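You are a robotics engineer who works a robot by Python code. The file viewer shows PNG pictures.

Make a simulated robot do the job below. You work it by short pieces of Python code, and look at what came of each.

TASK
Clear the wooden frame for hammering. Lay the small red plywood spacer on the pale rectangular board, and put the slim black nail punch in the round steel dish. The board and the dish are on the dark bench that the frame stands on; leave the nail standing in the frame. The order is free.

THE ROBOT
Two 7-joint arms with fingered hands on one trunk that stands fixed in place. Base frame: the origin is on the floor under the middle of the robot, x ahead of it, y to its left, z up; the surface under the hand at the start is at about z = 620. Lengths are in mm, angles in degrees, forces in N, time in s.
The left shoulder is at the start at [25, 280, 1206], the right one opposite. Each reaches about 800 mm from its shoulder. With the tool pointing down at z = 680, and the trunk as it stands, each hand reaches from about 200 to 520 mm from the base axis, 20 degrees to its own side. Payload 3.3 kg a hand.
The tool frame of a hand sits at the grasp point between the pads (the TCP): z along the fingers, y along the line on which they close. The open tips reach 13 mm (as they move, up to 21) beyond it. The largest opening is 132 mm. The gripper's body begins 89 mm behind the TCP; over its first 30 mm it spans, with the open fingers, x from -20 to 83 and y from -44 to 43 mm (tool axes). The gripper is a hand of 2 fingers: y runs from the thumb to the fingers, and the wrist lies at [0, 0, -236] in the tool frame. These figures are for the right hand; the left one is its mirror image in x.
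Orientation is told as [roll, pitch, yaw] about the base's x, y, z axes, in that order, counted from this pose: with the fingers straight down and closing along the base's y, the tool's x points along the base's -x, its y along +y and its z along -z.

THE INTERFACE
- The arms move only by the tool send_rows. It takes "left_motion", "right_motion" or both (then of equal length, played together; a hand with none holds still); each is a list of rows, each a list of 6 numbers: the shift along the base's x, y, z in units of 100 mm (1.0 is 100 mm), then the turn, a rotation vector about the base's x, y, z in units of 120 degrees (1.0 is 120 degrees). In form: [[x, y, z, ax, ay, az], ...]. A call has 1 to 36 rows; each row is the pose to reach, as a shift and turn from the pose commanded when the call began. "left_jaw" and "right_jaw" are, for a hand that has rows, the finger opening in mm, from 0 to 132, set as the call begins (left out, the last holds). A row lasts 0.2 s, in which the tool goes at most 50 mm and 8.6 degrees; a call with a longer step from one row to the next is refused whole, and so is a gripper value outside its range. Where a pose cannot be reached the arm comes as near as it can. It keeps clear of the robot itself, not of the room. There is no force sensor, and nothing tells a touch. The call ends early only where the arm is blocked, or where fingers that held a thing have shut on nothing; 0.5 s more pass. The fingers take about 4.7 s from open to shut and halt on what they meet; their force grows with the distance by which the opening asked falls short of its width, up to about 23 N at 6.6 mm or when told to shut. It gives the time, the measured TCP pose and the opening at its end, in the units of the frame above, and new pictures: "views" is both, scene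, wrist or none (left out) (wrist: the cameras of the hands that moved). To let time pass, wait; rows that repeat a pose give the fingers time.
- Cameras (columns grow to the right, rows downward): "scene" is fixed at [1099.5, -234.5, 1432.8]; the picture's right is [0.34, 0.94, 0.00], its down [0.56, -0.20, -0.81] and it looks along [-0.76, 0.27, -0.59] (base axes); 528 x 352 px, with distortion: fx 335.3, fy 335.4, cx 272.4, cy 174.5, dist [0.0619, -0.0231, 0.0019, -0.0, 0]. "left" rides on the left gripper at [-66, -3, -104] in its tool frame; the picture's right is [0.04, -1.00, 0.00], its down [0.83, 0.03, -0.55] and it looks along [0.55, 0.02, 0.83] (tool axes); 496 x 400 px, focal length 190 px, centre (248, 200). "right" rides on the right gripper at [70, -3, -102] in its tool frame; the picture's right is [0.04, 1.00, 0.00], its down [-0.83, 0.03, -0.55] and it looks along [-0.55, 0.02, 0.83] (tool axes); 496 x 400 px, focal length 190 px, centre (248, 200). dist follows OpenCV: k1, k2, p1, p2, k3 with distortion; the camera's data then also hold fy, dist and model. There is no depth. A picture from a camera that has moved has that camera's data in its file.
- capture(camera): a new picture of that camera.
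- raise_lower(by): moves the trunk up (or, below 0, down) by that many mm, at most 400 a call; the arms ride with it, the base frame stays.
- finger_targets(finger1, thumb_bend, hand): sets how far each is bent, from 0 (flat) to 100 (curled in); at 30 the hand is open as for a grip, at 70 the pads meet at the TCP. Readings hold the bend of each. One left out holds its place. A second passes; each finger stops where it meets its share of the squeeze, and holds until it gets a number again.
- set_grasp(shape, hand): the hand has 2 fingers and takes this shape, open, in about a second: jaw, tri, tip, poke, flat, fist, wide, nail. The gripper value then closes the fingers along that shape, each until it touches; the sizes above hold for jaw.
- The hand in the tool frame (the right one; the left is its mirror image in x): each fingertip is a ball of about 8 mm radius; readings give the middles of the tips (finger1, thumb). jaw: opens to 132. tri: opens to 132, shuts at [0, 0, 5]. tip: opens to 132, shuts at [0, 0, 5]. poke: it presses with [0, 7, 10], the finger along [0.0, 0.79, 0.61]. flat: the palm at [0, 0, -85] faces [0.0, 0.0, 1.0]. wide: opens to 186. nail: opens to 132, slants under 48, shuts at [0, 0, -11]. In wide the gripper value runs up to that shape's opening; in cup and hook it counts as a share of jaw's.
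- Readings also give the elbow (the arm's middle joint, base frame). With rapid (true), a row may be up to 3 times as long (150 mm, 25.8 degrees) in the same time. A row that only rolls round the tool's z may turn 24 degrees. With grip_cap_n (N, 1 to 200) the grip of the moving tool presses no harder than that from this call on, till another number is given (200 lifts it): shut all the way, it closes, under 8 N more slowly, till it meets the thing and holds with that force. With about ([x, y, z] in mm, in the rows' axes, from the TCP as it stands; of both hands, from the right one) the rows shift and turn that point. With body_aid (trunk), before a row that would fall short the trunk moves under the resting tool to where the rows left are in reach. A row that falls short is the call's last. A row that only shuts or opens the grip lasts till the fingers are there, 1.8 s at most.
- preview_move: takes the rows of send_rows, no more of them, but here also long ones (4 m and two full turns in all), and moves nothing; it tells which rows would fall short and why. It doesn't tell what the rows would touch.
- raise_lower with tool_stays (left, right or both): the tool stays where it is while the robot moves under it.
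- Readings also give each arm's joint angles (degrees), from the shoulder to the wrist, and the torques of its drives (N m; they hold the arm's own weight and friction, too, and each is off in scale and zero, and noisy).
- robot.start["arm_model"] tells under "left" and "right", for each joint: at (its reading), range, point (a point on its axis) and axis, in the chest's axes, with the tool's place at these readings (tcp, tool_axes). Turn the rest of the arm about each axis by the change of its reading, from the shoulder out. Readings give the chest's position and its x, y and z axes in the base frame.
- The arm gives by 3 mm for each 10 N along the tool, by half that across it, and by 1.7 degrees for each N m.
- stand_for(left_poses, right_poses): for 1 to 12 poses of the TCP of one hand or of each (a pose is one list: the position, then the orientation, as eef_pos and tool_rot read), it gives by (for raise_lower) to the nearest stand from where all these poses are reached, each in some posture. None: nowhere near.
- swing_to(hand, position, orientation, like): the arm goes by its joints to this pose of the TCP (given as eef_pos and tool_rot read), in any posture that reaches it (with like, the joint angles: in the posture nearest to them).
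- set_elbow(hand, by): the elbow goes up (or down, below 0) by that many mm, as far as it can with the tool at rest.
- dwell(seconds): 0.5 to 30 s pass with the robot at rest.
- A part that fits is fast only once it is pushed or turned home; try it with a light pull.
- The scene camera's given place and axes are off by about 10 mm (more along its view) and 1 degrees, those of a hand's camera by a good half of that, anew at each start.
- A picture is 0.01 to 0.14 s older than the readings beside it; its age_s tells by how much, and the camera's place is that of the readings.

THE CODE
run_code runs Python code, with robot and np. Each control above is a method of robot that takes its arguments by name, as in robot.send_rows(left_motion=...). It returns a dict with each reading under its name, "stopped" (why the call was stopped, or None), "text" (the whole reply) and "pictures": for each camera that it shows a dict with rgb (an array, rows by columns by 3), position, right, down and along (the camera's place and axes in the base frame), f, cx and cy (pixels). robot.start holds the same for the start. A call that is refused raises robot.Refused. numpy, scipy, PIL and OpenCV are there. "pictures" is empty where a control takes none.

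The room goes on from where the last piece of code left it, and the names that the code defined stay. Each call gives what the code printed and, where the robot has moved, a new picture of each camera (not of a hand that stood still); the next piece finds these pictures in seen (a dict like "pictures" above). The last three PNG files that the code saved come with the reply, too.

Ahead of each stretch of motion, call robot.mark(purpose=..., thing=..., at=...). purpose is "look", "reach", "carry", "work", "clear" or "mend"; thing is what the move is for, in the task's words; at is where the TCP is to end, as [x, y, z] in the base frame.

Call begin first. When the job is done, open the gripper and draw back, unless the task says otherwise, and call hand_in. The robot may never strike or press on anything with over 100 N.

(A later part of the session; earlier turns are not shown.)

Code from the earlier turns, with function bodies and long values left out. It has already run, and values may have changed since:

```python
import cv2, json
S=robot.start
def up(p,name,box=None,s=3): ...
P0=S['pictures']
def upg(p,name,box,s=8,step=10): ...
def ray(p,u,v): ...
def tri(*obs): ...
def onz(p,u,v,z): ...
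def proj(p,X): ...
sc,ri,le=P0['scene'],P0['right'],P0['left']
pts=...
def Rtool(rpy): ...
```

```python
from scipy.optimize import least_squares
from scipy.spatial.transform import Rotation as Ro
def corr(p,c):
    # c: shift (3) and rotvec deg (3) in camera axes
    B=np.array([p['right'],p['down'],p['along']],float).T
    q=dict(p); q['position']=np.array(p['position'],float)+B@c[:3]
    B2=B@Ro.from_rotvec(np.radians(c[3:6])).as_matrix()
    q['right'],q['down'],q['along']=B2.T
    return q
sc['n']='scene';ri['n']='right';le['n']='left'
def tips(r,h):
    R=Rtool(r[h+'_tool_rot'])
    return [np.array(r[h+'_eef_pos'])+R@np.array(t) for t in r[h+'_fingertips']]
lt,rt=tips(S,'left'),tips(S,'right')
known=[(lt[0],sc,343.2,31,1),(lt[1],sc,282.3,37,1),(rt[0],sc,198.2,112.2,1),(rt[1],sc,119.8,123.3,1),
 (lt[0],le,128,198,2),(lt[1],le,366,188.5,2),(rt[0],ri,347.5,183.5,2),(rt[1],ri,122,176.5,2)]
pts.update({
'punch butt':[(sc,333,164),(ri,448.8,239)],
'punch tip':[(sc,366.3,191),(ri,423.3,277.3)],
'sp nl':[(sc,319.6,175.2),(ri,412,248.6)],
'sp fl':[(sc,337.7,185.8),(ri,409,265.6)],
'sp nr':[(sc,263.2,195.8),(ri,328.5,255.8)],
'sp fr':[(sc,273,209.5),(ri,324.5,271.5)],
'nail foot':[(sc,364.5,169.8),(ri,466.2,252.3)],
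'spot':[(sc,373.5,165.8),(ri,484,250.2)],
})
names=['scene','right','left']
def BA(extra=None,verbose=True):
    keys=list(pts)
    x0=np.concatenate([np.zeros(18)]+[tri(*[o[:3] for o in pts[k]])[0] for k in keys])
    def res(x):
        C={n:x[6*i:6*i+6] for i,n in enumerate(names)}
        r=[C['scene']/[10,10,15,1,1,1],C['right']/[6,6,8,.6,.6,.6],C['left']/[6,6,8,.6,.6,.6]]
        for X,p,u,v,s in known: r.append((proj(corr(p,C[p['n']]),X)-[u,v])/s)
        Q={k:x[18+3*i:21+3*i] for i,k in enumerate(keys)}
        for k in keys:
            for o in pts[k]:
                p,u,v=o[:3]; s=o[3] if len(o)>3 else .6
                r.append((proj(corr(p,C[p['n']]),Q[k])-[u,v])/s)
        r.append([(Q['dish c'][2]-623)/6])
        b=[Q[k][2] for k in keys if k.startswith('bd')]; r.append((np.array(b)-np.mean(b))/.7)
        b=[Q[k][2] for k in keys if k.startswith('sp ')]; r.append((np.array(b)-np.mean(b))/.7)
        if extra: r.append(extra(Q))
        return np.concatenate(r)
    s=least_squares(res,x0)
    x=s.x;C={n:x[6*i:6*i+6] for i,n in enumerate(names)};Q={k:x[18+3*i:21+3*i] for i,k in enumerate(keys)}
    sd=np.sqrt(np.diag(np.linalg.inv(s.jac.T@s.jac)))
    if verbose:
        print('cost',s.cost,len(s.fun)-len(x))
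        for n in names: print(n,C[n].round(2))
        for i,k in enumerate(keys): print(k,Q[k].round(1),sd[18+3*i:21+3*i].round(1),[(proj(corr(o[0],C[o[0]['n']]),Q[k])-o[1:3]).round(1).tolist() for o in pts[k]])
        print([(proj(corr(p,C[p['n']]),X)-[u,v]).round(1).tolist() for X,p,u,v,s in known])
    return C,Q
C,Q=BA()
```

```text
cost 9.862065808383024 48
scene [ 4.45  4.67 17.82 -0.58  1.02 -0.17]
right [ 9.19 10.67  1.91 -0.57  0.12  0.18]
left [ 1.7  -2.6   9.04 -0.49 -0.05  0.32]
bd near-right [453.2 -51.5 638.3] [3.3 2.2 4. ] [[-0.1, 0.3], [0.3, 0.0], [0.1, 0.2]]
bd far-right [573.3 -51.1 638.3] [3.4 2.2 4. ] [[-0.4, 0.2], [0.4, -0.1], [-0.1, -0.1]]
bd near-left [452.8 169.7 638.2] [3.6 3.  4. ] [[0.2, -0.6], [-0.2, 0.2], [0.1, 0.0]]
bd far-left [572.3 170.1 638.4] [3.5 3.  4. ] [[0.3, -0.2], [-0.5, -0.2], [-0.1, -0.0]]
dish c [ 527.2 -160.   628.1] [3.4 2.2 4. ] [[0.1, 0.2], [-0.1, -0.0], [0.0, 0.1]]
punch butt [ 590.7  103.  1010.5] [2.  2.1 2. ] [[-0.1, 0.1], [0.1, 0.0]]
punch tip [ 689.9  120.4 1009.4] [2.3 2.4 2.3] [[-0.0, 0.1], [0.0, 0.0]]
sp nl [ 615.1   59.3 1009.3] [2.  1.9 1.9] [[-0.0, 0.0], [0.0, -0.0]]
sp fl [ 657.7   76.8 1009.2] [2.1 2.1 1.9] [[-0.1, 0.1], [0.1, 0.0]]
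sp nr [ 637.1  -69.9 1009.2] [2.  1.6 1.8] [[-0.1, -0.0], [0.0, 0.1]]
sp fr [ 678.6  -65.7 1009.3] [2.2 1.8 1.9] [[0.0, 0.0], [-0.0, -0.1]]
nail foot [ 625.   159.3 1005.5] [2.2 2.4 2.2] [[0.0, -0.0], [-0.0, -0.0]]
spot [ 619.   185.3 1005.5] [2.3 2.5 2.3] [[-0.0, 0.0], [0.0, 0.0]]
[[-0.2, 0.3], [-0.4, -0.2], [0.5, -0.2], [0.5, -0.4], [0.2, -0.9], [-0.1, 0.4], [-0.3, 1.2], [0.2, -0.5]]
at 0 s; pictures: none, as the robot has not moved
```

```python
scc,ric,lec=corr(sc,C['scene']),corr(ri,C['right']),corr(le,C['left'])
for u,v in [(250,216),(264,211.3),(339,184.2),(348.5,180.7),(385,168)]: print('far',onz(scc,u,v,1005.5))
for u,v in [(250,207),(264,202),(376,162.3),(384,159.3)]: print('near',onz(scc,u,v,1005.5))
for u,v in [(310,258.5),(325,257.6),(415,251.7),(435,250.4),(490,246.8),(140,270)]: print('near r',onz(ric,u,v,1005.5))
for h in ('left','right'):
  for nm,pos,yaws in (('spacer',[647,0,1012],(99,-81)),('punch',[630,110,1015],(10,-170))):
    for yaw in yaws:
      for tilt in (0,15,30,45):
        R=Ro.from_euler('z',9,degrees=True)*Ro.from_euler('y',-tilt,degrees=True)*Ro.from_euler('z',yaw-9,degrees=True)
        try:
            r=robot.stand_for(**{h+'_poses':[pos+list(R.as_euler('xyz',degrees=True))]})
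            print(h,nm,yaw,tilt,r['text'][:200].replace('\n',' '))
        except Exception as e: print(e)
```

```text
far [ 676.7 -108.2 1005.5]
far [ 673.7  -81.  1005.5]
far [ 649.9   84.7 1005.5]
far [ 646.3  108.3 1005.5]
far [ 633.7  203.6 1005.5]
near [ 654.4 -101.2 1005.5]
near [ 650.2  -72.8 1005.5]
near [ 609.4  198.1 1005.5]
near [ 605.4  221.2 1005.5]
near r [ 649.2  -97.1 1005.5]
near r [ 646.   -72.1 1005.5]
near r [ 626.3   73.1 1005.5]
near r [ 622.1  104.5 1005.5]
near r [ 610.7  189.1 1005.5]
near r [ 690.4 -394.1 1005.5]
left spacer 99 0 by: None
left spacer 99 15 by: None
left spacer 99 30 by: None
left spacer 99 45 by: None
left spacer -81 0 by: None
left spacer -81 15 by: None
left spacer -81 30 by: None
left spacer -81 45 by: None
left punch 10 0 by: None
left punch 10 15 by: None
left punch 10 30 by: 0.0
left punch 10 45 by: 0.0
left punch -170 0 by: None
left punch -170 15 by: None
left punch -170 30 by: 0.0
left punch -170 45 by: 0.0
right spacer 99 0 by: None
right spacer 99 15 by: None
right spacer 99 30 by: None
right spacer 99 45 by: 0.0
right spacer -81 0 by: None
right spacer -81 15 by: None
right spacer -81 30 by: None
right spacer -81 45 by: 0.0
right punch 10 0 by: None
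right punch 10 15 by: None
right punch 10 30 by: None
right punch 10 45 by: None
right punch -170 0 by: None
right punch -170 15 by: None
right punch -170 30 by: None
right punch -170 45 by: None
at 0 s; pictures: scene
```

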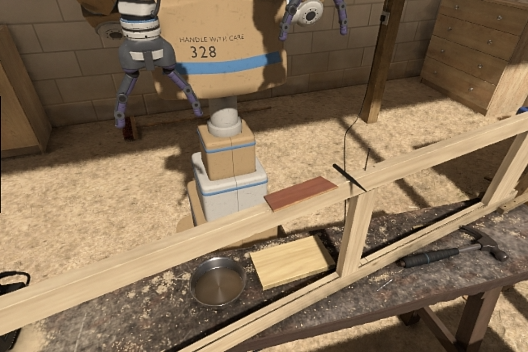

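```python
AM=S['arm_model']
CH_P=np.array(S['chest position']);CH_R=np.array(S['chest axes']).T
def fk(h,q,dz=0,pts_out=False):
    m=AM[h];R=np.eye(3);t=np.zeros(3);P=[]
    for i in range(7):
        a=np.array(m['axis'][i]);a/=np.linalg.norm(a);p=np.array(m['point'][i])
        P.append(R@p+t)
        Ri=Ro.from_rotvec(a*np.radians(q[i]-m['at'][i])).as_matrix()
        t=t+R@(p-Ri@p);R=R@Ri
    X=R@np.array(m['tcp'])+t;T=R@np.array(m['tool_axes']).T
    o=CH_P+[0,0,dz]
    if pts_out: return [o+CH_R@p for p in P]
    return o+CH_R@X,CH_R@T
print(fk('left',S['left_joint angles']),fk('right',S['right_joint angles']))
import time
for z in (400,640,800,1010):
    lo,hi=400,800;by=None
    t0=time.time()
    for i in range(6):
        m=(lo+hi)/2
        r=robot.stand_for(left_poses=[[m,280,z,0,0,0]])
        if r['by'] is None: hi=m
        else: lo=m;by=r['by']
    print(z,lo,by,time.time()-t0)
```

```text
(array([ 381.43135789,  137.28763336, 1226.77444389]), array([[-1.00006479e+00,  9.43618487e-05,  1.70584346e-03],
       [ 1.10051163e-04,  1.00000013e+00, -2.39046380e-04],
       [-1.70594634e-03, -2.39180905e-04, -1.00006486e+00]])) (array([ 445.56087344, -217.41696299, 1112.73302344]), array([[-1.00009126e+00,  9.94827983e-04,  2.81226353e-03],
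       [ 1.01538588e-03,  9.99998567e-01,  1.52915642e-03],
       [-2.81078784e-03,  1.52550845e-03, -1.00009061e+00]]))
400 587.5 -400.0 1.1370518207550049
640 612.5 -400.0 0.6995227336883545
800 575.0 -200.0 0.6974482536315918
1010 556.25 0.0 0.7010149955749512
at 0 s; pictures: scene
```

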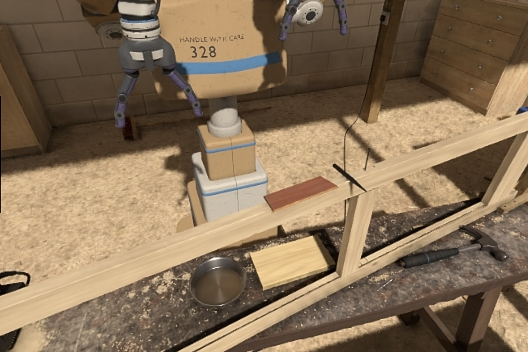

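```python
OFF={h:np.array(S[h+'_eef_pos'])-fk(h,S[h+'_joint angles'])[0] for h in ('left','right')}
def rod(a,t):
    K=np.array([[0,-a[2],a[1]],[a[2],0,-a[0]],[-a[1],a[0],0]])
    return np.eye(3)+np.sin(t)*K+(1-np.cos(t))*K@K
AX={h:[np.array(a)/np.linalg.norm(a) for a in AM[h]['axis']] for h in AM};PT={h:np.array(AM[h]['point']) for h in AM}
def fk(h,q,dz=0,pts_out=False,ch=None):
    m=AM[h];R=np.eye(3);t=np.zeros(3);P=[]
    for i in range(7):
        p=PT[h][i];P.append(R@p+t)
        Ri=rod(AX[h][i],np.radians(q[i]-m['at'][i]))
        t=t+R@(p-Ri@p);R=R@Ri
    X=R@np.array(m['tcp'])+t;T=R@np.array(m['tool_axes']).T
    o,cr=(CH_P,CH_R) if ch is None else ch
    o=o+[0,0,dz]
    if pts_out: return [o+cr@p for p in P]
    return o+cr@X+OFF[h],cr@T
nW=np.array([.989,.148,0]);uR=np.array([-.148,.989,0])
rng=np.random.default_rng(0)
lim={h:np.array(AM[h]['range']) for h in AM}
for tgt in ([647,0,1007],[644,20,1007]):
  for elev in (25,35,45,55):
    best=None
    for k in range(12):
        lo=np.r_[lim['left'][:,0]+5,-150];hi=np.r_[lim['left'][:,1]-5,150];lo[3]=15
        x0=lo+(hi-lo)*rng.random(8)
        if k==0: x0=np.clip(np.r_[S['left_joint angles'],0],lo+1,hi-1)
        def f(x):
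            X,T=fk('left',x[:7],x[7])
            return np.r_[X-tgt,(np.degrees(np.arcsin(-T[2,2]*.999))-elev),10*np.cross(T[:,1],nW),x[7]*.002]
        s=least_squares(f,x0,bounds=(lo,hi),max_nfev=100)
        if best is None or s.cost<best.cost: best=s
    X,T=fk('left',best.x[:7],best.x[7])
    print(tgt,elev,best.x.round(0),X.round(0),'y',T[:,1].round(2),'z',T[:,2].round(2),'mis',np.degrees(np.arccos(abs(T[:,1]@nW)*.999)).round(1))
nt=ray(scc,368.8,148);o,d=nt
s_=np.linalg.lstsq(d[:2,None],Q['nail foot'][:2]-o[:2],rcond=None)[0];print('nail top',o+d*s_)
```

```text
[647, 0, 1007] 25 [ 88. -14.  62.  15.   0. -76.   7. -93.] [ 647.    0. 1007.] y [0.97 0.25 0.05] z [ 0.25 -0.87 -0.42] mis 7.3
[647, 0, 1007] 35 [  96.   -4. -128.   15.    0.   59.   11.  -60.] [ 647.    0. 1007.] y [-0.96 -0.27 -0.09] z [ 0.27 -0.77 -0.57] mis 8.9
[647, 0, 1007] 45 [  97.   -9. -140.   15.    0.   57. -163.  -29.] [ 647.    0. 1007.] y [0.95 0.28 0.14] z [ 0.29 -0.64 -0.71] mis 11.5
[647, 0, 1007] 55 [ 83. -18.  15.  15. -15. -68.  40.   1.] [ 647.    0. 1007.] y [0.93 0.29 0.24] z [ 0.35 -0.46 -0.82] mis 16.5
[644, 20, 1007] 25 [ 88. -12.  63.  15.   0. -80.   6. -92.] [ 644.   20. 1007.] y [0.97 0.23 0.04] z [ 0.23 -0.88 -0.42] mis 6.1
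[644, 20, 1007] 35 [  95.   -2. -127.   15.    0.   62.   10.  -59.] [ 644.   20. 1007.] y [-0.97 -0.24 -0.07] z [ 0.24 -0.78 -0.57] mis 7.4
[644, 20, 1007] 45 [  97.   -6. -139.   15.    0.   60. -165.  -29.] [ 644.   20. 1007.] y [0.96 0.26 0.11] z [ 0.26 -0.66 -0.71] mis 9.5
[644, 20, 1007] 55 [ 85. -18.  24.  15.   0. -73.  21.  -4.] [ 644.   20. 1007.] y [0.95 0.26 0.19] z [ 0.3  -0.49 -0.82] mis 13.0
nail top [ 624.32311743  158.54783011 1059.22142064]
at 0 s; pictures: none, as the robot has not moved
```

```python
from scipy.spatial.transform import Slerp
from scipy.interpolate import PchipInterpolator, CubicSpline
CMD={h:[np.array(S[h+'_eef_pos'],float),Rtool([0,0,0])] for h in ('left','right')}
def Ryz(y,z):
    z=np.array(z,float);z/=np.linalg.norm(z);y=np.array(y,float);y-=z*(y@z);y/=np.linalg.norm(y)
    return np.array([np.cross(y,z),y,z]).T
def Rsp(psi,e):
    p,e=np.radians([psi,e]);return Ryz([np.cos(p),np.sin(p),0],[np.sin(p)*np.cos(e),-np.cos(p)*np.cos(e),-np.sin(e)])
def Rpu(az,al,phi,sg=1):
    R=Ro.from_euler('z',az,degrees=True)*Ro.from_euler('x',phi,degrees=True)*Ro.from_euler('y',-al,degrees=True)
    if sg<0: R=R*Ro.from_euler('z',180,degrees=True)
    return R.as_matrix()@np.diag([-1,1,-1.])
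def rpy(R): return Ro.from_matrix(R@np.diag([-1,1,-1.])).as_euler('xyz',degrees=True)
def row(h,p,R):
    p0,R0=CMD[h]
    return [float(v) for v in np.r_[(np.array(p)-p0)/100,np.degrees(Ro.from_matrix(R@R0.T).as_rotvec())/120]]
def prev(h,wps):
    return robot.preview_move(**{h+'_motion':[row(h,p,R) for p,R in wps]})
G=np.array([647,2,1009.])
for psi in (20,23,26,29):
    R=Rsp(psi,42)
    r=prev('left',[(G+[-15,15,70],R),(G,R)])
    print(psi,rpy(R).round(0),r['text'])
GP=np.array([608,106,1010.5])
for sg in (1,-1):
 for al,phi in ((35,45),(40,25),(40,35),(45,15),(45,25),(50,10),(55,0)):
    R=Rpu(10,al,phi,sg)
    r=prev('right',[(GP-60*R[:,2],R),(GP,R)])
    print(sg,al,phi,R[:,2].round(2),r['text'],robot.stand_for(right_poses=[list(GP)+list(rpy(R))])['by'])
```

```text
20 [  0. -48. -70.] left hand would fall short: row 2 (row 2: the arm is stretched; short by 28.0 mm and 0.0 degrees; no clear posture reaches the last pose from here; it does with the tool turned by [7.0, -19.0, 22.0] degrees about the base axes; with body_aid the robot looks for a place from which the rows are in reach)
left fingertips at the last pose, as now bent (base frame): [[716.0, 24.0, 1006.0], [576.0, -27.0, 1006.0]]
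23 [  0. -48. -67.] every row is in reach
left fingertips at the last pose, as now bent (base frame): [[715.0, 28.0, 1006.0], [578.0, -30.0, 1006.0]]
26 [  0. -48. -64.] every row is in reach
left fingertips at the last pose, as now bent (base frame): [[713.0, 31.0, 1006.0], [579.0, -34.0, 1006.0]]
29 [  0. -48. -61.] every row is in reach
left fingertips at the last pose, as now bent (base frame): [[712.0, 35.0, 1006.0], [581.0, -37.0, 1006.0]]
1 35 45 [ 0.46  0.67 -0.58] every row is in reach
right fingertips at the last pose, as now bent (base frame): [[600.0, 161.0, 1060.0], [618.0, 58.0, 956.0]] -100.0
1 40 25 [ 0.58  0.43 -0.69] every row is in reach
right fingertips at the last pose, as now bent (base frame): [[598.0, 175.0, 1039.0], [621.0, 43.0, 976.0]] 0.0
1 40 35 [ 0.56  0.54 -0.63] every row is in reach
right fingertips at the last pose, as now bent (base frame): [[599.0, 169.0, 1050.0], [620.0, 50.0, 965.0]] -100.0
1 45 15 [ 0.66  0.3  -0.68] right hand would fall short: row 2 (row 2: the arm would meet the robot's body; short by 49.0 mm and 0.0 degrees; no clear posture reaches the last pose from here; it does with the tool turned by [11.0, -1.0, 10.0] degrees about the base axes; with body_aid the robot looks for a place from which the rows are in reach)
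right fingertips at the last pose, as now bent (base frame): [[597.0, 178.0, 1027.0], [622.0, 38.0, 988.0]] None
1 45 25 [ 0.64  0.42 -0.64] every row is in reach
right fingertips at the last pose, as now bent (base frame): [[598.0, 175.0, 1039.0], [621.0, 43.0, 976.0]] -100.0
1 50 10 [ 0.74  0.24 -0.63] right hand would fall short: row 1, 2 (row 1: the arm would meet the robot's body; short by 29.0 mm and 5.0 degrees; no clear posture reaches the last pose from here; it does with the tool turned by [10.0, 0.0, 11.0] degrees about the base axes; with body_aid the robot looks for a place from which the rows are in reach)
right fingertips at the last pose, as now bent (base frame): [[597.0, 180.0, 1021.0], [623.0, 36.0, 995.0]] None
1 55 0 [ 0.81  0.14 -0.57] right hand would fall short: row 1, 2 (row 1: the arm would meet the robot's body; short by 79.0 mm and 13.0 degrees; no clear posture reaches the last pose from here; it does with the tool turned by [8.0, 1.0, 12.0] degrees about the base axes; with body_aid the robot looks for a place from which the rows are in reach)
right fingertips at the last pose, as now bent (base frame): [[598.0, 180.0, 1008.0], [623.0, 34.0, 1008.0]] None
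-1 35 45 [ 0.46  0.67 -0.58] every row is in reach
right fingertips at the last pose, as now bent (base frame): [[618.0, 58.0, 956.0], [600.0, 161.0, 1060.0]] -100.0
-1 40 25 [ 0.58  0.43 -0.69] right hand would fall short: row 1, 2 (row 1: joint 5, 7 at its end (1 is at the shoulder); short by 82.0 mm and 46.0 degrees; another posture of the arm reaches the last pose; with body_aid the robot looks for a place from which the rows are in reach)
right fingertips at the last pose, as now bent (base frame): [[621.0, 43.0, 976.0], [598.0, 175.0, 1039.0]] 0.0
-1 40 35 [ 0.56  0.54 -0.63] every row is in reach
right fingertips at the last pose, as now bent (base frame): [[620.0, 50.0, 965.0], [599.0, 169.0, 1050.0]] -100.0
-1 45 15 [ 0.66  0.3  -0.68] right hand would fall short: row 1, 2 (row 1: joint 5, 7 at its end (1 is at the shoulder); short by 96.0 mm and 51.0 degrees; no clear posture reaches the last pose from here; it does with the tool turned by [11.0, -1.0, 10.0] degrees about the base axes; with body_aid the robot looks for a place from which the rows are in reach)
right fingertips at the last pose, as now bent (base frame): [[622.0, 38.0, 988.0], [597.0, 178.0, 1027.0]] None
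-1 45 25 [ 0.64  0.42 -0.64] every row is in reach
right fingertips at the last pose, as now bent (base frame): [[621.0, 43.0, 976.0], [598.0, 175.0, 1039.0]] -100.0
-1 50 10 [ 0.74  0.24 -0.63] right hand would fall short: row 1, 2 (row 1: joint 5, 7 at its end (1 is at the shoulder); short by 101.0 mm and 53.0 degrees; no clear posture reaches the last pose from here; it does with the tool turned by [10.0, 0.0, 11.0] degrees about the base axes; with body_aid the robot looks for a place from which the rows are in reach)
right fingertips at the last pose, as now bent (base frame): [[623.0, 36.0, 995.0], [598.0, 180.0, 1021.0]] None
-1 55 0 [ 0.81  0.14 -0.57] right hand would fall short: row 1, 2 (row 1: joint 5, 7 at its end (1 is at the shoulder); short by 100.0 mm and 52.0 degrees; no clear posture reaches the last pose from here; it does with the tool turned by [8.0, 1.0, 12.0] degrees about the base axes; with body_aid the robot looks for a place from which the rows are in reach)
right fingertips at the last pose, as now bent (base frame): [[623.0, 34.0, 1008.0], [598.0, 180.0, 1008.0]] None
at 0 s; pictures: scene
```

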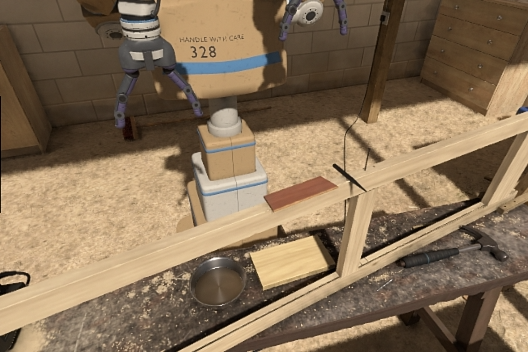

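```python
def ik(h,p,R,q0,dz=0,ch=None):
    lo,hi=lim[h][:,0]+1,lim[h][:,1]-1
    q0=np.clip(q0,lo+.1,hi-.1)
    def f(q):
        X,T=fk(h,q,dz,ch=ch)
        return np.r_[X-p,5*np.degrees(Ro.from_matrix(T@R.T).as_rotvec()),.02*(q-q0)]
    s=least_squares(f,q0,bounds=(lo,hi));return s.x,np.linalg.norm(s.fun[:6])
def path(h,wps,v=32,w=6.5,nmin=2,start=None):
    """smooth rows through waypoints [(p,R)], eased at both ends; v mm and w deg per row at peak"""
    s0=start or CMD[h]
    P=np.array([s0[0]]+[np.array(p,float) for p,_ in wps]);Rs=Ro.from_matrix([s0[1]]+[R for _,R in wps])
    seg=[max(np.linalg.norm(P[i+1]-P[i])/v,np.degrees((Rs[i+1]*Rs[i].inv()).magnitude())/w,1e-3) for i in range(len(P)-1)]
    t=np.r_[0,np.cumsum(seg)]
    sp=PchipInterpolator(t,P);sl=Slerp(t,Rs)
    n=max(nmin,int(np.ceil(t[-1]+1.5)))
    k=np.arange(n)+.5;vel=np.minimum(1,np.minimum(k,n-k)/2.0);tt=np.cumsum(vel)/vel.sum()*t[-1];tt[-1]=t[-1];tt=np.minimum(tt,t[-1])
    return [(sp(x),sl(x).as_matrix()) for x in tt]
def sim(h,poses,q,dz=0,ch=None,every=3):
    q=np.array(q,float)
    for i,(p,R) in enumerate(poses):
        q,e=ik(h,p,R,q,dz,ch)
        if i%every==0 or i==len(poses)-1: print(i,p.round(0),q.round(0),round(e,1),'elbow',fk(h,q,dz,True,ch)[3].round(0))
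    return q
R=Rsp(23.5,40)
pl=path('left',[(G+[-18,22,65],R),(G,R)])
q=sim('left',pl,S['left_joint angles'])
print(prev('left',pl)['text'])
for psi in (10,15,23.5):
    print(psi,robot.stand_for(left_poses=[[513,59,650]+list(rpy(Rsp(psi,40)))])['by'])
print(robot.stand_for(right_poses=[[500,-165,642]+list(rpy(Rpu(10,33,0)))])['by'])
# dish rim
for z in (655,660,665):
    A=np.array([onz(scc,*u,z)[:2] for u in [(189.5,283),(218,256.5),(245.5,277),(217,305.2),(197,298.5),(238,295),(198,265),(237,262.5)]])
    B=np.array([onz(ric,*u,z)[:2] for u in [(239.5,127),(266,100.8),(290.5,127),(262,156.3),(250,106),(282,108)]])
    for M in (A,B):
        s=least_squares(lambda c:np.linalg.norm(M-c[:2],axis=1)-c[2],[527,-160,70]);print(z,s.x.round(1))
A=np.array([onz(scc,*u,628)[:2] for u in [(194.5,287),(217,266.8),(242,281)]]);print(np.linalg.norm(A-Q['dish c'][:2],axis=1))
```

```text
0 [ 393.  135. 1224.] [ 158.   -7. -143.   71.  -62.   80. -116.] 0.0 elbow [ 161.  227. 1460.]
3 [ 465.  112. 1213.] [ 150.   -3. -138.   65.  -52.   67. -121.] 0.0 elbow [ 194.  248. 1443.]
6 [ 529.   86. 1184.] [ 141.    3. -134.   65.  -40.   53. -128.] 0.0 elbow [ 230.  277. 1415.]
9 [ 581.   59. 1140.] [ 129.    8. -132.   64.  -25.   42. -140.] 0.0 elbow [ 267.  299. 1370.]
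12 [ 621.   31. 1088.] [ 114.    8. -132.   53.   -9.   40. -155.] 0.0 elbow [ 301.  301. 1301.]
15 [ 645.    4. 1017.] [  98.   -1. -132.   30.   -2.   46. -161.] 0.0 elbow [ 316.  255. 1220.]
16 [ 647.    2. 1009.] [  96.   -2. -133.   26.   -2.   47. -161.] 0.0 elbow [ 316.  247. 1210.]
every row is in reach
left fingertips at the last pose, as now bent (base frame): [[715.0, 28.0, 1006.0], [578.0, -31.0, 1006.0]]
10 -300.0
15 -300.0
23.5 -200.0
-100.0
655 [ 524.9 -159.9   73.9]
655 [ 528.9 -158.5   75. ]
660 [ 528.6 -160.4   73.4]
660 [ 527.7 -159.    74.3]
665 [ 532.3 -160.8   72.9]
665 [ 526.4 -159.5   73.7]
[64.17729374 63.83669576 63.74890702]
at 0 s; pictures: scene
```

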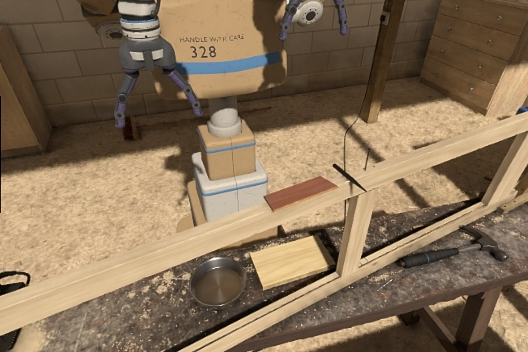

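```python
qg=q.copy()
for dz in (-100,-150,-200):
  for psi in (15,23.5):
    print(dz,psi)
    pl=path('left',[(G+[-15,3,45],R),([520,50,1030],R),([505,59,850],Rsp(psi,40)),([513,59,648],Rsp(psi,40))],start=[G,R])
    sim('left',pl,qg,dz,every=6)
```

```text
-100 15
0 [ 645.    2. 1020.] [ 107.   -3. -132.   24.   -6.   56. -156.] 0.0 elbow [ 309.  242. 1166.]
6 [ 516.   52. 1018.] [ 129.   26. -132.   93.   -9.   25. -157.] 0.0 elbow [ 250.  388. 1259.]
12 [505.  59. 811.] [ 104.   19. -146.   83.   13.   19. -171.] 6.7 elbow [ 303.  361. 1146.]
18 [513.  59. 648.] [  69.    8. -146.   36.   26.   32. -171.] 9.5 elbow [285. 304. 974.]
-100 23.5
0 [ 645.    2. 1020.] [ 107.   -3. -132.   24.   -6.   56. -156.] 0.0 elbow [ 309.  242. 1166.]
6 [ 516.   52. 1018.] [ 130.   26. -132.   94.   -9.   23. -156.] 0.0 elbow [ 249.  388. 1260.]
12 [505.  59. 811.] [ 104.   23. -142.   92.    7.    6. -171.] 0.0 elbow [ 298.  378. 1146.]
18 [513.  59. 648.] [  75.   11. -146.   54.   21.   14. -171.] 8.7 elbow [ 295.  320. 1002.]
-150 15
0 [ 645.    2. 1020.] [ 108.   -8. -136.   12.   -0.   66. -147.] 3.4 elbow [ 305.  223. 1117.]
6 [ 516.   52. 1018.] [ 138.   22. -139.   90.   -0.   31. -148.] 0.0 elbow [ 230.  372. 1244.]
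12 [505.  59. 811.] [ 112.   21. -146.   88.   11.   19. -169.] 0.0 elbow [ 293.  371. 1132.]
18 [513.  59. 648.] [  81.   12. -146.   53.   21.   27. -171.] 17.5 elbow [304. 324. 982.]
-150 23.5
0 [ 645.    2. 1020.] [ 108.   -8. -136.   12.   -0.   66. -147.] 3.4 elbow [ 305.  223. 1117.]
6 [ 516.   52. 1018.] [ 139.   22. -139.   91.   -1.   30. -147.] 0.0 elbow [ 229.  372. 1245.]
12 [505.  59. 811.] [ 114.   22. -146.   96.    9.    8. -164.] 0.0 elbow [ 289.  374. 1142.]
18 [513.  59. 648.] [  86.   14. -146.   69.   17.   10. -171.] 8.7 elbow [ 307.  338. 1005.]
-200 15
0 [ 645.    2. 1020.] [ 112.   -7. -136.   12.   -0.   69. -144.] 13.1 elbow [ 299.  223. 1090.]
6 [ 516.   52. 1018.] [ 142.   20. -139.   84.   -0.   39. -144.] 0.0 elbow [ 217.  365. 1210.]
12 [505.  59. 811.] [ 120.   22. -146.   91.   10.   22. -165.] 0.0 elbow [ 279.  374. 1116.]
18 [513.  59. 648.] [  92.   15. -146.   68.   17.   22. -171.] 15.3 elbow [311. 341. 988.]
-200 23.5
0 [ 645.    2. 1020.] [ 112.   -7. -136.   12.   -0.   69. -144.] 13.1 elbow [ 299.  223. 1090.]
6 [ 516.   52. 1018.] [ 143.   20. -139.   85.   -1.   37. -143.] 0.0 elbow [ 215.  365. 1212.]
12 [505.  59. 811.] [ 122.   22. -146.   98.    7.   11. -160.] 0.0 elbow [ 274.  376. 1127.]
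18 [513.  59. 648.] [  95.   18. -146.   80.   15.    7. -171.] 2.4 elbow [ 308.  354. 1000.]
at 0 s; pictures: none, as the robot has not moved
```

```python
def fam(h,p,R,dz,ch=None,j3s=range(-140,141,20)):
    out=[]
    for j3 in j3s:
        best=None
        for k in range(6):
            lo,hi=lim[h][:,0]+1,lim[h][:,1]-1
            q0=lo+(hi-lo)*rng.random(7);q0[2]=j3
            def f(q):
                X,T=fk(h,q,dz,ch=ch);return np.r_[X-p,5*np.degrees(Ro.from_matrix(T@R.T).as_rotvec()),q[2]-j3]
            s=least_squares(f,q0,bounds=(lo,hi),max_nfev=40)
            if s.cost<.1: best=s;break
        if best is not None: print('  ',best.x.round(0),fk(h,best.x,dz,True,ch)[3].round(0))
print('grasp');fam('left',G,R,0)
print('place -100');fam('left',np.array([513,59,648.]),R,-100)
for e in (40,45,50):
  for psi in (20,25,30,35,40):
    print(e,psi,[robot.stand_for(left_poses=[[513,y,648]+list(rpy(Rsp(psi,e)))])['by'] for y in (59,80)],[ (lambda r:(round(r[1],1),r[0][[2,3,6]].round(0).tolist()))(ik('left',np.array([513,70,648.]),Rsp(psi,e),[86,14,-140,69,17,10,-165],dz)) for dz in (-100,-150,-200)])
```

```text
grasp
   [  96.   -3. -140.   25.    8.   47. -151.] [ 316.  247. 1206.]
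   [ 77. -19.  40.  25. -10. -74.  30.] [ 303.  205. 1156.]
place -100
   [  69.   19. -120.   60.    0.   15.  165.] [281. 352. 984.]
   [  62.   21. -100.   59.  -15.   13.  150.] [267. 360. 962.]
   [ 54.  21. -80.  56. -29.   9. 135.] [253. 357. 940.]
   [ 48.  18. -60.  52. -41.   3. 120.] [240. 345. 919.]
   [ 42.  13. -40.  48. -50.  -7. 105.] [230. 327. 903.]
   [ 38.   7. -20.  45. -56. -19.  91.] [221. 307. 891.]
   [ 36.   1.  -0.  43. -59. -34.  76.] [213. 284. 882.]
   [ 34.  -7.  20.  44. -57. -49.  60.] [203. 254. 876.]
   [ 33. -17.  40.  50. -46. -66.  38.] [194. 211. 878.]
   [  70.  -20.  120.   43.   59.  -38. -102.] [283. 205. 992.]
   [  74.  -14.  140.   44.   58.  -24. -115.] [ 293.  227. 1001.]
40 20 [-300.0, -300.0] [(np.float64(12.7), [-146.0, 46.0, -171.0]), (np.float64(17.0), [-146.0, 63.0, -171.0]), (np.float64(12.5), [-146.0, 76.0, -171.0])]
40 25 [-200.0, -200.0] [(np.float64(10.1), [-146.0, 56.0, -171.0]), (np.float64(10.3), [-146.0, 71.0, -171.0]), (np.float64(4.0), [-146.0, 82.0, -171.0])]
40 30 [-200.0, -200.0] [(np.float64(3.9), [-146.0, 64.0, -171.0]), (np.float64(2.0), [-146.0, 77.0, -171.0]), (np.float64(0.0), [-145.0, 87.0, -170.0])]
40 35 [-200.0, -200.0] [(np.float64(0.0), [-145.0, 70.0, -171.0]), (np.float64(0.0), [-145.0, 81.0, -170.0]), (np.float64(0.0), [-144.0, 90.0, -167.0])]
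40 40 [-200.0, -200.0] [(np.float64(0.0), [-143.0, 73.0, -169.0]), (np.float64(0.0), [-143.0, 84.0, -167.0]), (np.float64(0.0), [-143.0, 93.0, -164.0])]
45 20 [-300.0, -300.0] [(np.float64(14.7), [-146.0, 51.0, -171.0]), (np.float64(12.4), [-146.0, 67.0, -171.0]), (np.float64(4.5), [-146.0, 78.0, -171.0])]
45 25 [-200.0, -200.0] [(np.float64(5.9), [-146.0, 61.0, -171.0]), (np.float64(1.6), [-146.0, 74.0, -171.0]), (np.float64(0.0), [-146.0, 83.0, -169.0])]
45 30 [-200.0, -200.0] [(np.float64(0.0), [-146.0, 67.0, -170.0]), (np.float64(0.0), [-146.0, 78.0, -168.0]), (np.float64(0.0), [-146.0, 86.0, -166.0])]
45 35 [-200.0, -200.0] [(np.float64(0.0), [-145.0, 71.0, -167.0]), (np.float64(0.0), [-145.0, 82.0, -165.0]), (np.float64(0.0), [-144.0, 90.0, -162.0])]
45 40 [-200.0, -200.0] [(np.float64(0.0), [-144.0, 74.0, -165.0]), (np.float64(0.0), [-143.0, 84.0, -162.0]), (np.float64(0.0), [-143.0, 92.0, -159.0])]
50 20 [-300.0, -300.0] [(np.float64(12.1), [-146.0, 56.0, -171.0]), (np.float64(5.2), [-146.0, 69.0, -171.0]), (np.float64(0.0), [-146.0, 78.0, -170.0])]
50 25 [-200.0, -200.0] [(np.float64(0.0), [-146.0, 63.0, -171.0]), (np.float64(0.0), [-146.0, 74.0, -169.0]), (np.float64(0.0), [-146.0, 82.0, -166.0])]
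50 30 [-200.0, -200.0] [(np.float64(0.0), [-146.0, 67.0, -167.0]), (np.float64(0.0), [-146.0, 78.0, -165.0]), (np.float64(0.0), [-146.0, 85.0, -162.0])]
50 35 [-200.0, -200.0] [(np.float64(0.0), [-145.0, 71.0, -164.0]), (np.float64(0.0), [-145.0, 81.0, -161.0]), (np.float64(0.0), [-145.0, 88.0, -158.0])]
50 40 [-200.0, -200.0] [(np.float64(0.0), [-144.0, 73.0, -160.0]), (np.float64(0.0), [-144.0, 83.0, -157.0]), (np.float64(0.0), [-143.0, 91.0, -154.0])]
at 0 s; pictures: scene
```

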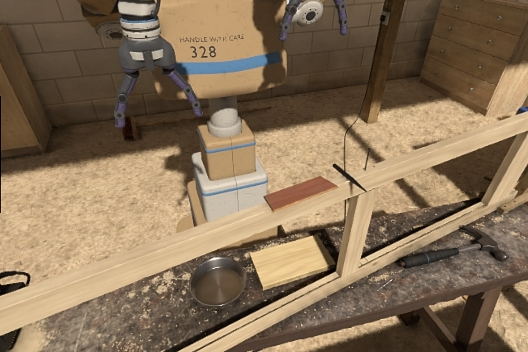

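```python
for al,phi in ((35,45),(35,55),(40,35),(40,45)):
    print(al,phi,robot.stand_for(left_poses=[[513,65,648]+list(rpy(Rsp(27,44)))],right_poses=[list(GP)+list(rpy(Rpu(10,al,phi))),[500,-165,642]+list(rpy(Rpu(10,33,0)))])['by'])
R=Rsp(25,44)
pre=G+np.array([-12,22,58])
pl=path('left',[(pre,R),(G,R)])
q=sim('left',pl,S['left_joint angles'],every=5)
print(prev('left',pl)['text'])
for dz in (-150,-200):
  for sg in (1,):
    Rp=Rpu(10,38,42,sg)
    st=[np.array(S['right_eef_pos'])+[0,0,dz],Rtool([0,0,0])]
    pr=path('right',[(GP-70*Rp[:,2],Rp),(GP,Rp)],start=st)
    q=sim('right',pr,S['right_joint angles'],dz,every=5)
    pr=path('right',[(GP+[-15,-10,40],Rp),([490,0,1030],Rpu(10,38,30)),([490,-150,850],Rpu(10,38,5)),([500,-165,642],Rpu(10,34,0))],start=[GP,Rp])
    q=sim('right',pr,q,dz,every=5)
```

```text
35 45 -200.0
35 55 -200.0
40 35 -200.0
40 45 -200.0
0 [ 394.  135. 1224.] [ 157.   -7. -143.   70.  -61.   80. -116.] 0.0 elbow [ 161.  226. 1459.]
5 [ 526.   94. 1190.] [ 141.   -2. -138.   58.  -42.   61. -127.] 0.0 elbow [ 229.  252. 1414.]
10 [ 614.   45. 1107.] [ 120.    4. -135.   52.  -18.   45. -147.] 0.0 elbow [ 290.  279. 1330.]
15 [ 647.    2. 1009.] [  96.   -6. -136.   23.   -4.   50. -158.] 0.0 elbow [ 313.  232. 1212.]
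every row is in reach
left fingertips at the last pose, as now bent (base frame): [[714.0, 30.0, 1006.0], [579.0, -33.0, 1006.0]]
0 [ 452. -210.  967.] [ 134.   10. -125.   69.  -83.   48.   50.] 0.0 elbow [ 248. -306. 1244.]
5 [ 505.  -61. 1041.] [ 132.    8. -105.   64.  -69.   37.   70.] 0.0 elbow [ 251. -292. 1242.]
10 [ 574.   66. 1051.] [118.   5. -95.  65. -45.  10.  80.] 0.0 elbow [ 287. -278. 1186.]
13 [ 608.  106. 1010.] [ 113.   -7. -100.   46.  -39.   14.   75.] 0.0 elbow [ 292. -216. 1156.]
0 [ 606.  105. 1020.] [ 114.   -7. -100.   46.  -40.   15.   76.] 0.0 elbow [ 290. -217. 1161.]
5 [ 499.   21. 1036.] [125.  15. -94.  93. -55.   2.  90.] 0.0 elbow [ 266. -326. 1215.]
10 [490. -99. 949.] [ 124.   27. -102.  111.  -59.   -6.   83.] 0.0 elbow [ 257. -389. 1196.]
15 [ 491. -156.  803.] [ 109.   27. -115.  115.  -56.  -27.   75.] 0.0 elbow [ 287. -388. 1129.]
20 [ 499. -165.  651.] [  89.   21. -125.   96.  -38.  -35.   58.] 0.0 elbow [ 305. -361. 1031.]
21 [ 500. -165.  642.] [  88.   20. -125.   95.  -36.  -35.   57.] 0.0 elbow [ 305. -359. 1026.]
0 [ 451. -211.  920.] [ 135.    9. -125.   69.  -83.   49.   49.] 0.0 elbow [ 247. -304. 1195.]
5 [ 498.  -75. 1030.] [ 138.    1. -113.   50.  -75.   50.   60.] 0.0 elbow [ 233. -260. 1211.]
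10 [ 561.   45. 1051.] [126.   3. -94.  56. -54.  20.  77.] 0.0 elbow [ 267. -266. 1169.]
14 [ 608.  106. 1010.] [ 118.  -12. -102.   34.  -43.   24.   74.] 0.0 elbow [ 276. -191. 1127.]
0 [ 606.  105. 1020.] [ 119.  -13. -102.   33.  -44.   25.   74.] 0.0 elbow [ 273. -189. 1131.]
5 [ 499.   21. 1036.] [130.  13. -92.  85. -58.   9.  88.] 0.0 elbow [ 252. -316. 1187.]
10 [490. -99. 949.] [129.  27. -99. 107. -63.   1.  82.] 0.0 elbow [ 244. -386. 1169.]
15 [ 491. -156.  803.] [ 116.   27. -111.  116.  -61.  -20.   78.] 0.0 elbow [ 275. -391. 1110.]
20 [ 499. -165.  651.] [  96.   23. -121.  102.  -46.  -33.   64.] 0.0 elbow [ 303. -369. 1015.]
21 [ 500. -165.  642.] [  95.   22. -122.  101.  -45.  -33.   63.] 0.0 elbow [ 304. -367. 1010.]
at 0 s; pictures: scene
```

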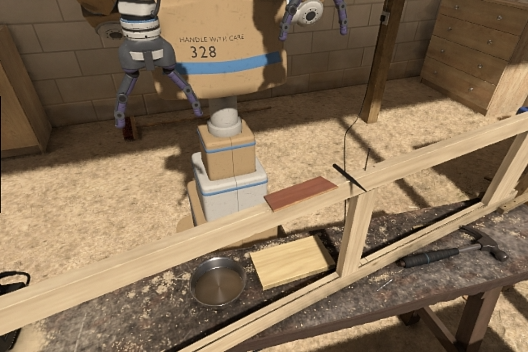

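```python
def show(r,hs=('left','right')):
    print('t',r['time'],'stopped',r['stopped'],'chest',r['chest position'])
    for h in hs: print(h,r[h+'_eef_pos'],r[h+'_tool_rot'],'w',r[h+'_width'],'tips',r[h+'_fingertips'],'q',r[h+'_joint angles'])
def go(poses,**kw):
    """poses: dict hand -> list of (p,R)"""
    global last
    n=max(len(v) for v in poses.values())
    a={h+'_motion':[row(h,p,R) for p,R in v+[v[-1]]*(n-len(v))] for h,v in poses.items()}
    r=robot.send_rows(**a,**kw)
    for h,v in poses.items():
        CMD[h]=[np.array(v[-1][0],float),v[-1][1]]
        e=np.array(r[h+'_eef_pos'])-CMD[h][0]
        print(h,'err',e.round(1),np.degrees(Ro.from_matrix(Rtool(r[h+'_tool_rot'])@CMD[h][1].T).as_rotvec()).round(1))
    show(r,list(poses));last=r
    if r['stopped'] or 'short' in r['text']: print(r['text'])
    return r
RS=Rsp(25,44)
pre=G+np.array([-8,16,44])
robot.mark(purpose='reach',thing='small red plywood spacer',at=G.tolist())
r1=go({'left':path('left',[(pre+[-45,28,55],Ro.from_rotvec(Ro.from_matrix(RS@CMD['left'][1].T).as_rotvec()*.85).as_matrix()@CMD['left'][1]),(pre,RS)])},left_jaw=76,views='both')
upg(r1['pictures']['left'],'a.png',(100,40,400,300),5,20)
upg(r1['pictures']['scene'],'b.png',(250,115,390,225),9)
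```

```text
left err [-0.9  3.1  1.1] [ 0.1 -0.   0.1]
t 4.1 stopped None chest [10.3, -1.3, 1205.4]
left [638.1, 21.1, 1054.1] [0.1, -45.9, -65.0] w 76.9 tips [[0.3, 46.8, 5.0], [0.4, -46.6, 5.2]] q [107.1, 1.9, -134.2, 39.9, -6.6, 44.9, -158.0]
at 4 s; pictures: scene, left, a.png, b.png
```

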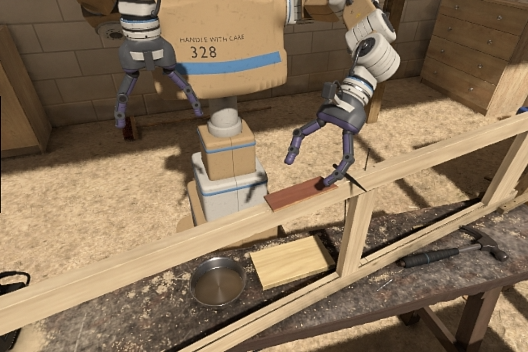

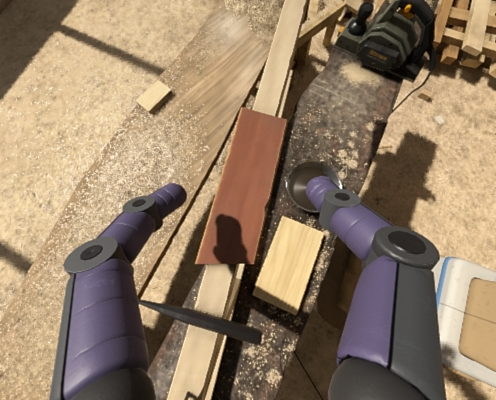

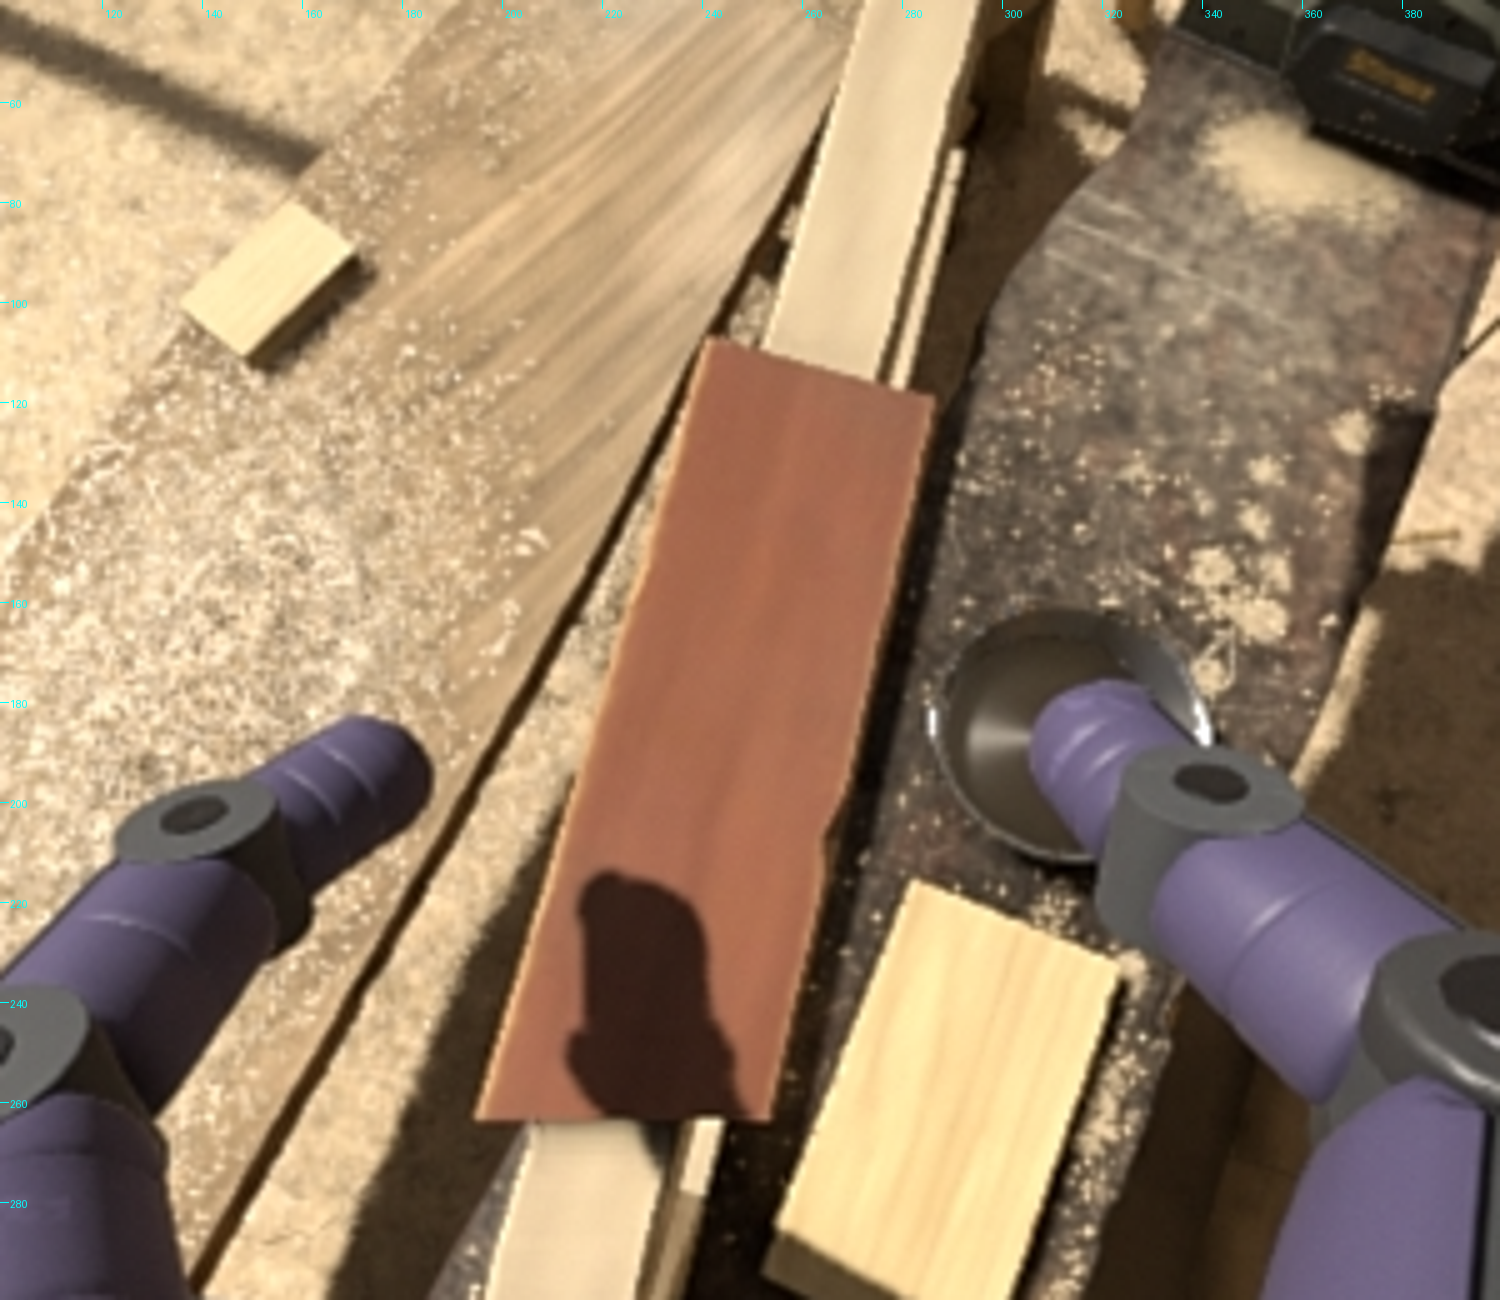

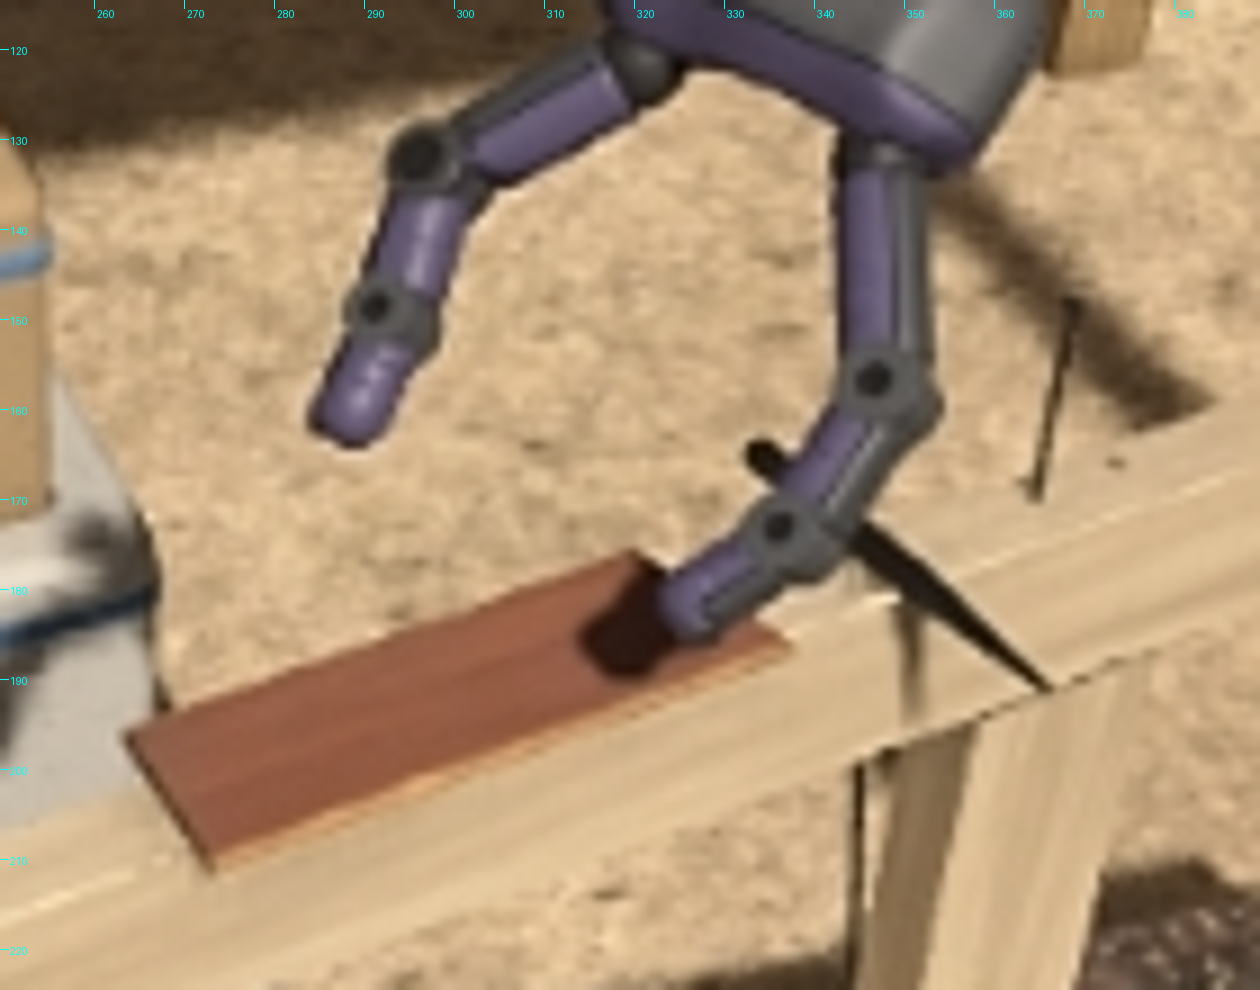

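```python
c1=robot.capture(camera='left');print(c1.keys());print(c1['text'][:600])
l1=c1['pictures']['left'];l1['n']='left'
s1=robot.capture(camera='scene')['pictures']['scene'];s1['n']='scene'
print(l1['position'],r1['pictures']['left']['position'])
upg(l1,'a.png',(150,95,340,275),7)
upg(l1,'b.png',(125,250,325,360),7)
upg(s1,'c.png',(270,140,350,200),12)
for k in Q: print(k,proj(corr(l1,C['left']),Q[k]).round(1))
```

```text
dict_keys(['stopped', 'text', 'taken', 'pictures'])
taken
[ 622.6   46.5 1175.5] [ 622.6   46.5 1175.5]
bd near-right [325.  232.8]
bd far-right [283.4 215.8]
bd near-left [297.  315.1]
bd far-left [253.  294.6]
dish c [311.2 188.1]
punch butt [262.6 336.3]
punch tip [135.8 300.4]
sp nl [254.9 264.7]
sp fl [197.3 263.7]
sp nr [286.7 120.7]
sp fr [243.8 109.7]
nail foot [188.9 391.4]
spot [179.9 436. ]
at 4 s; pictures: a.png, b.png, c.png
```

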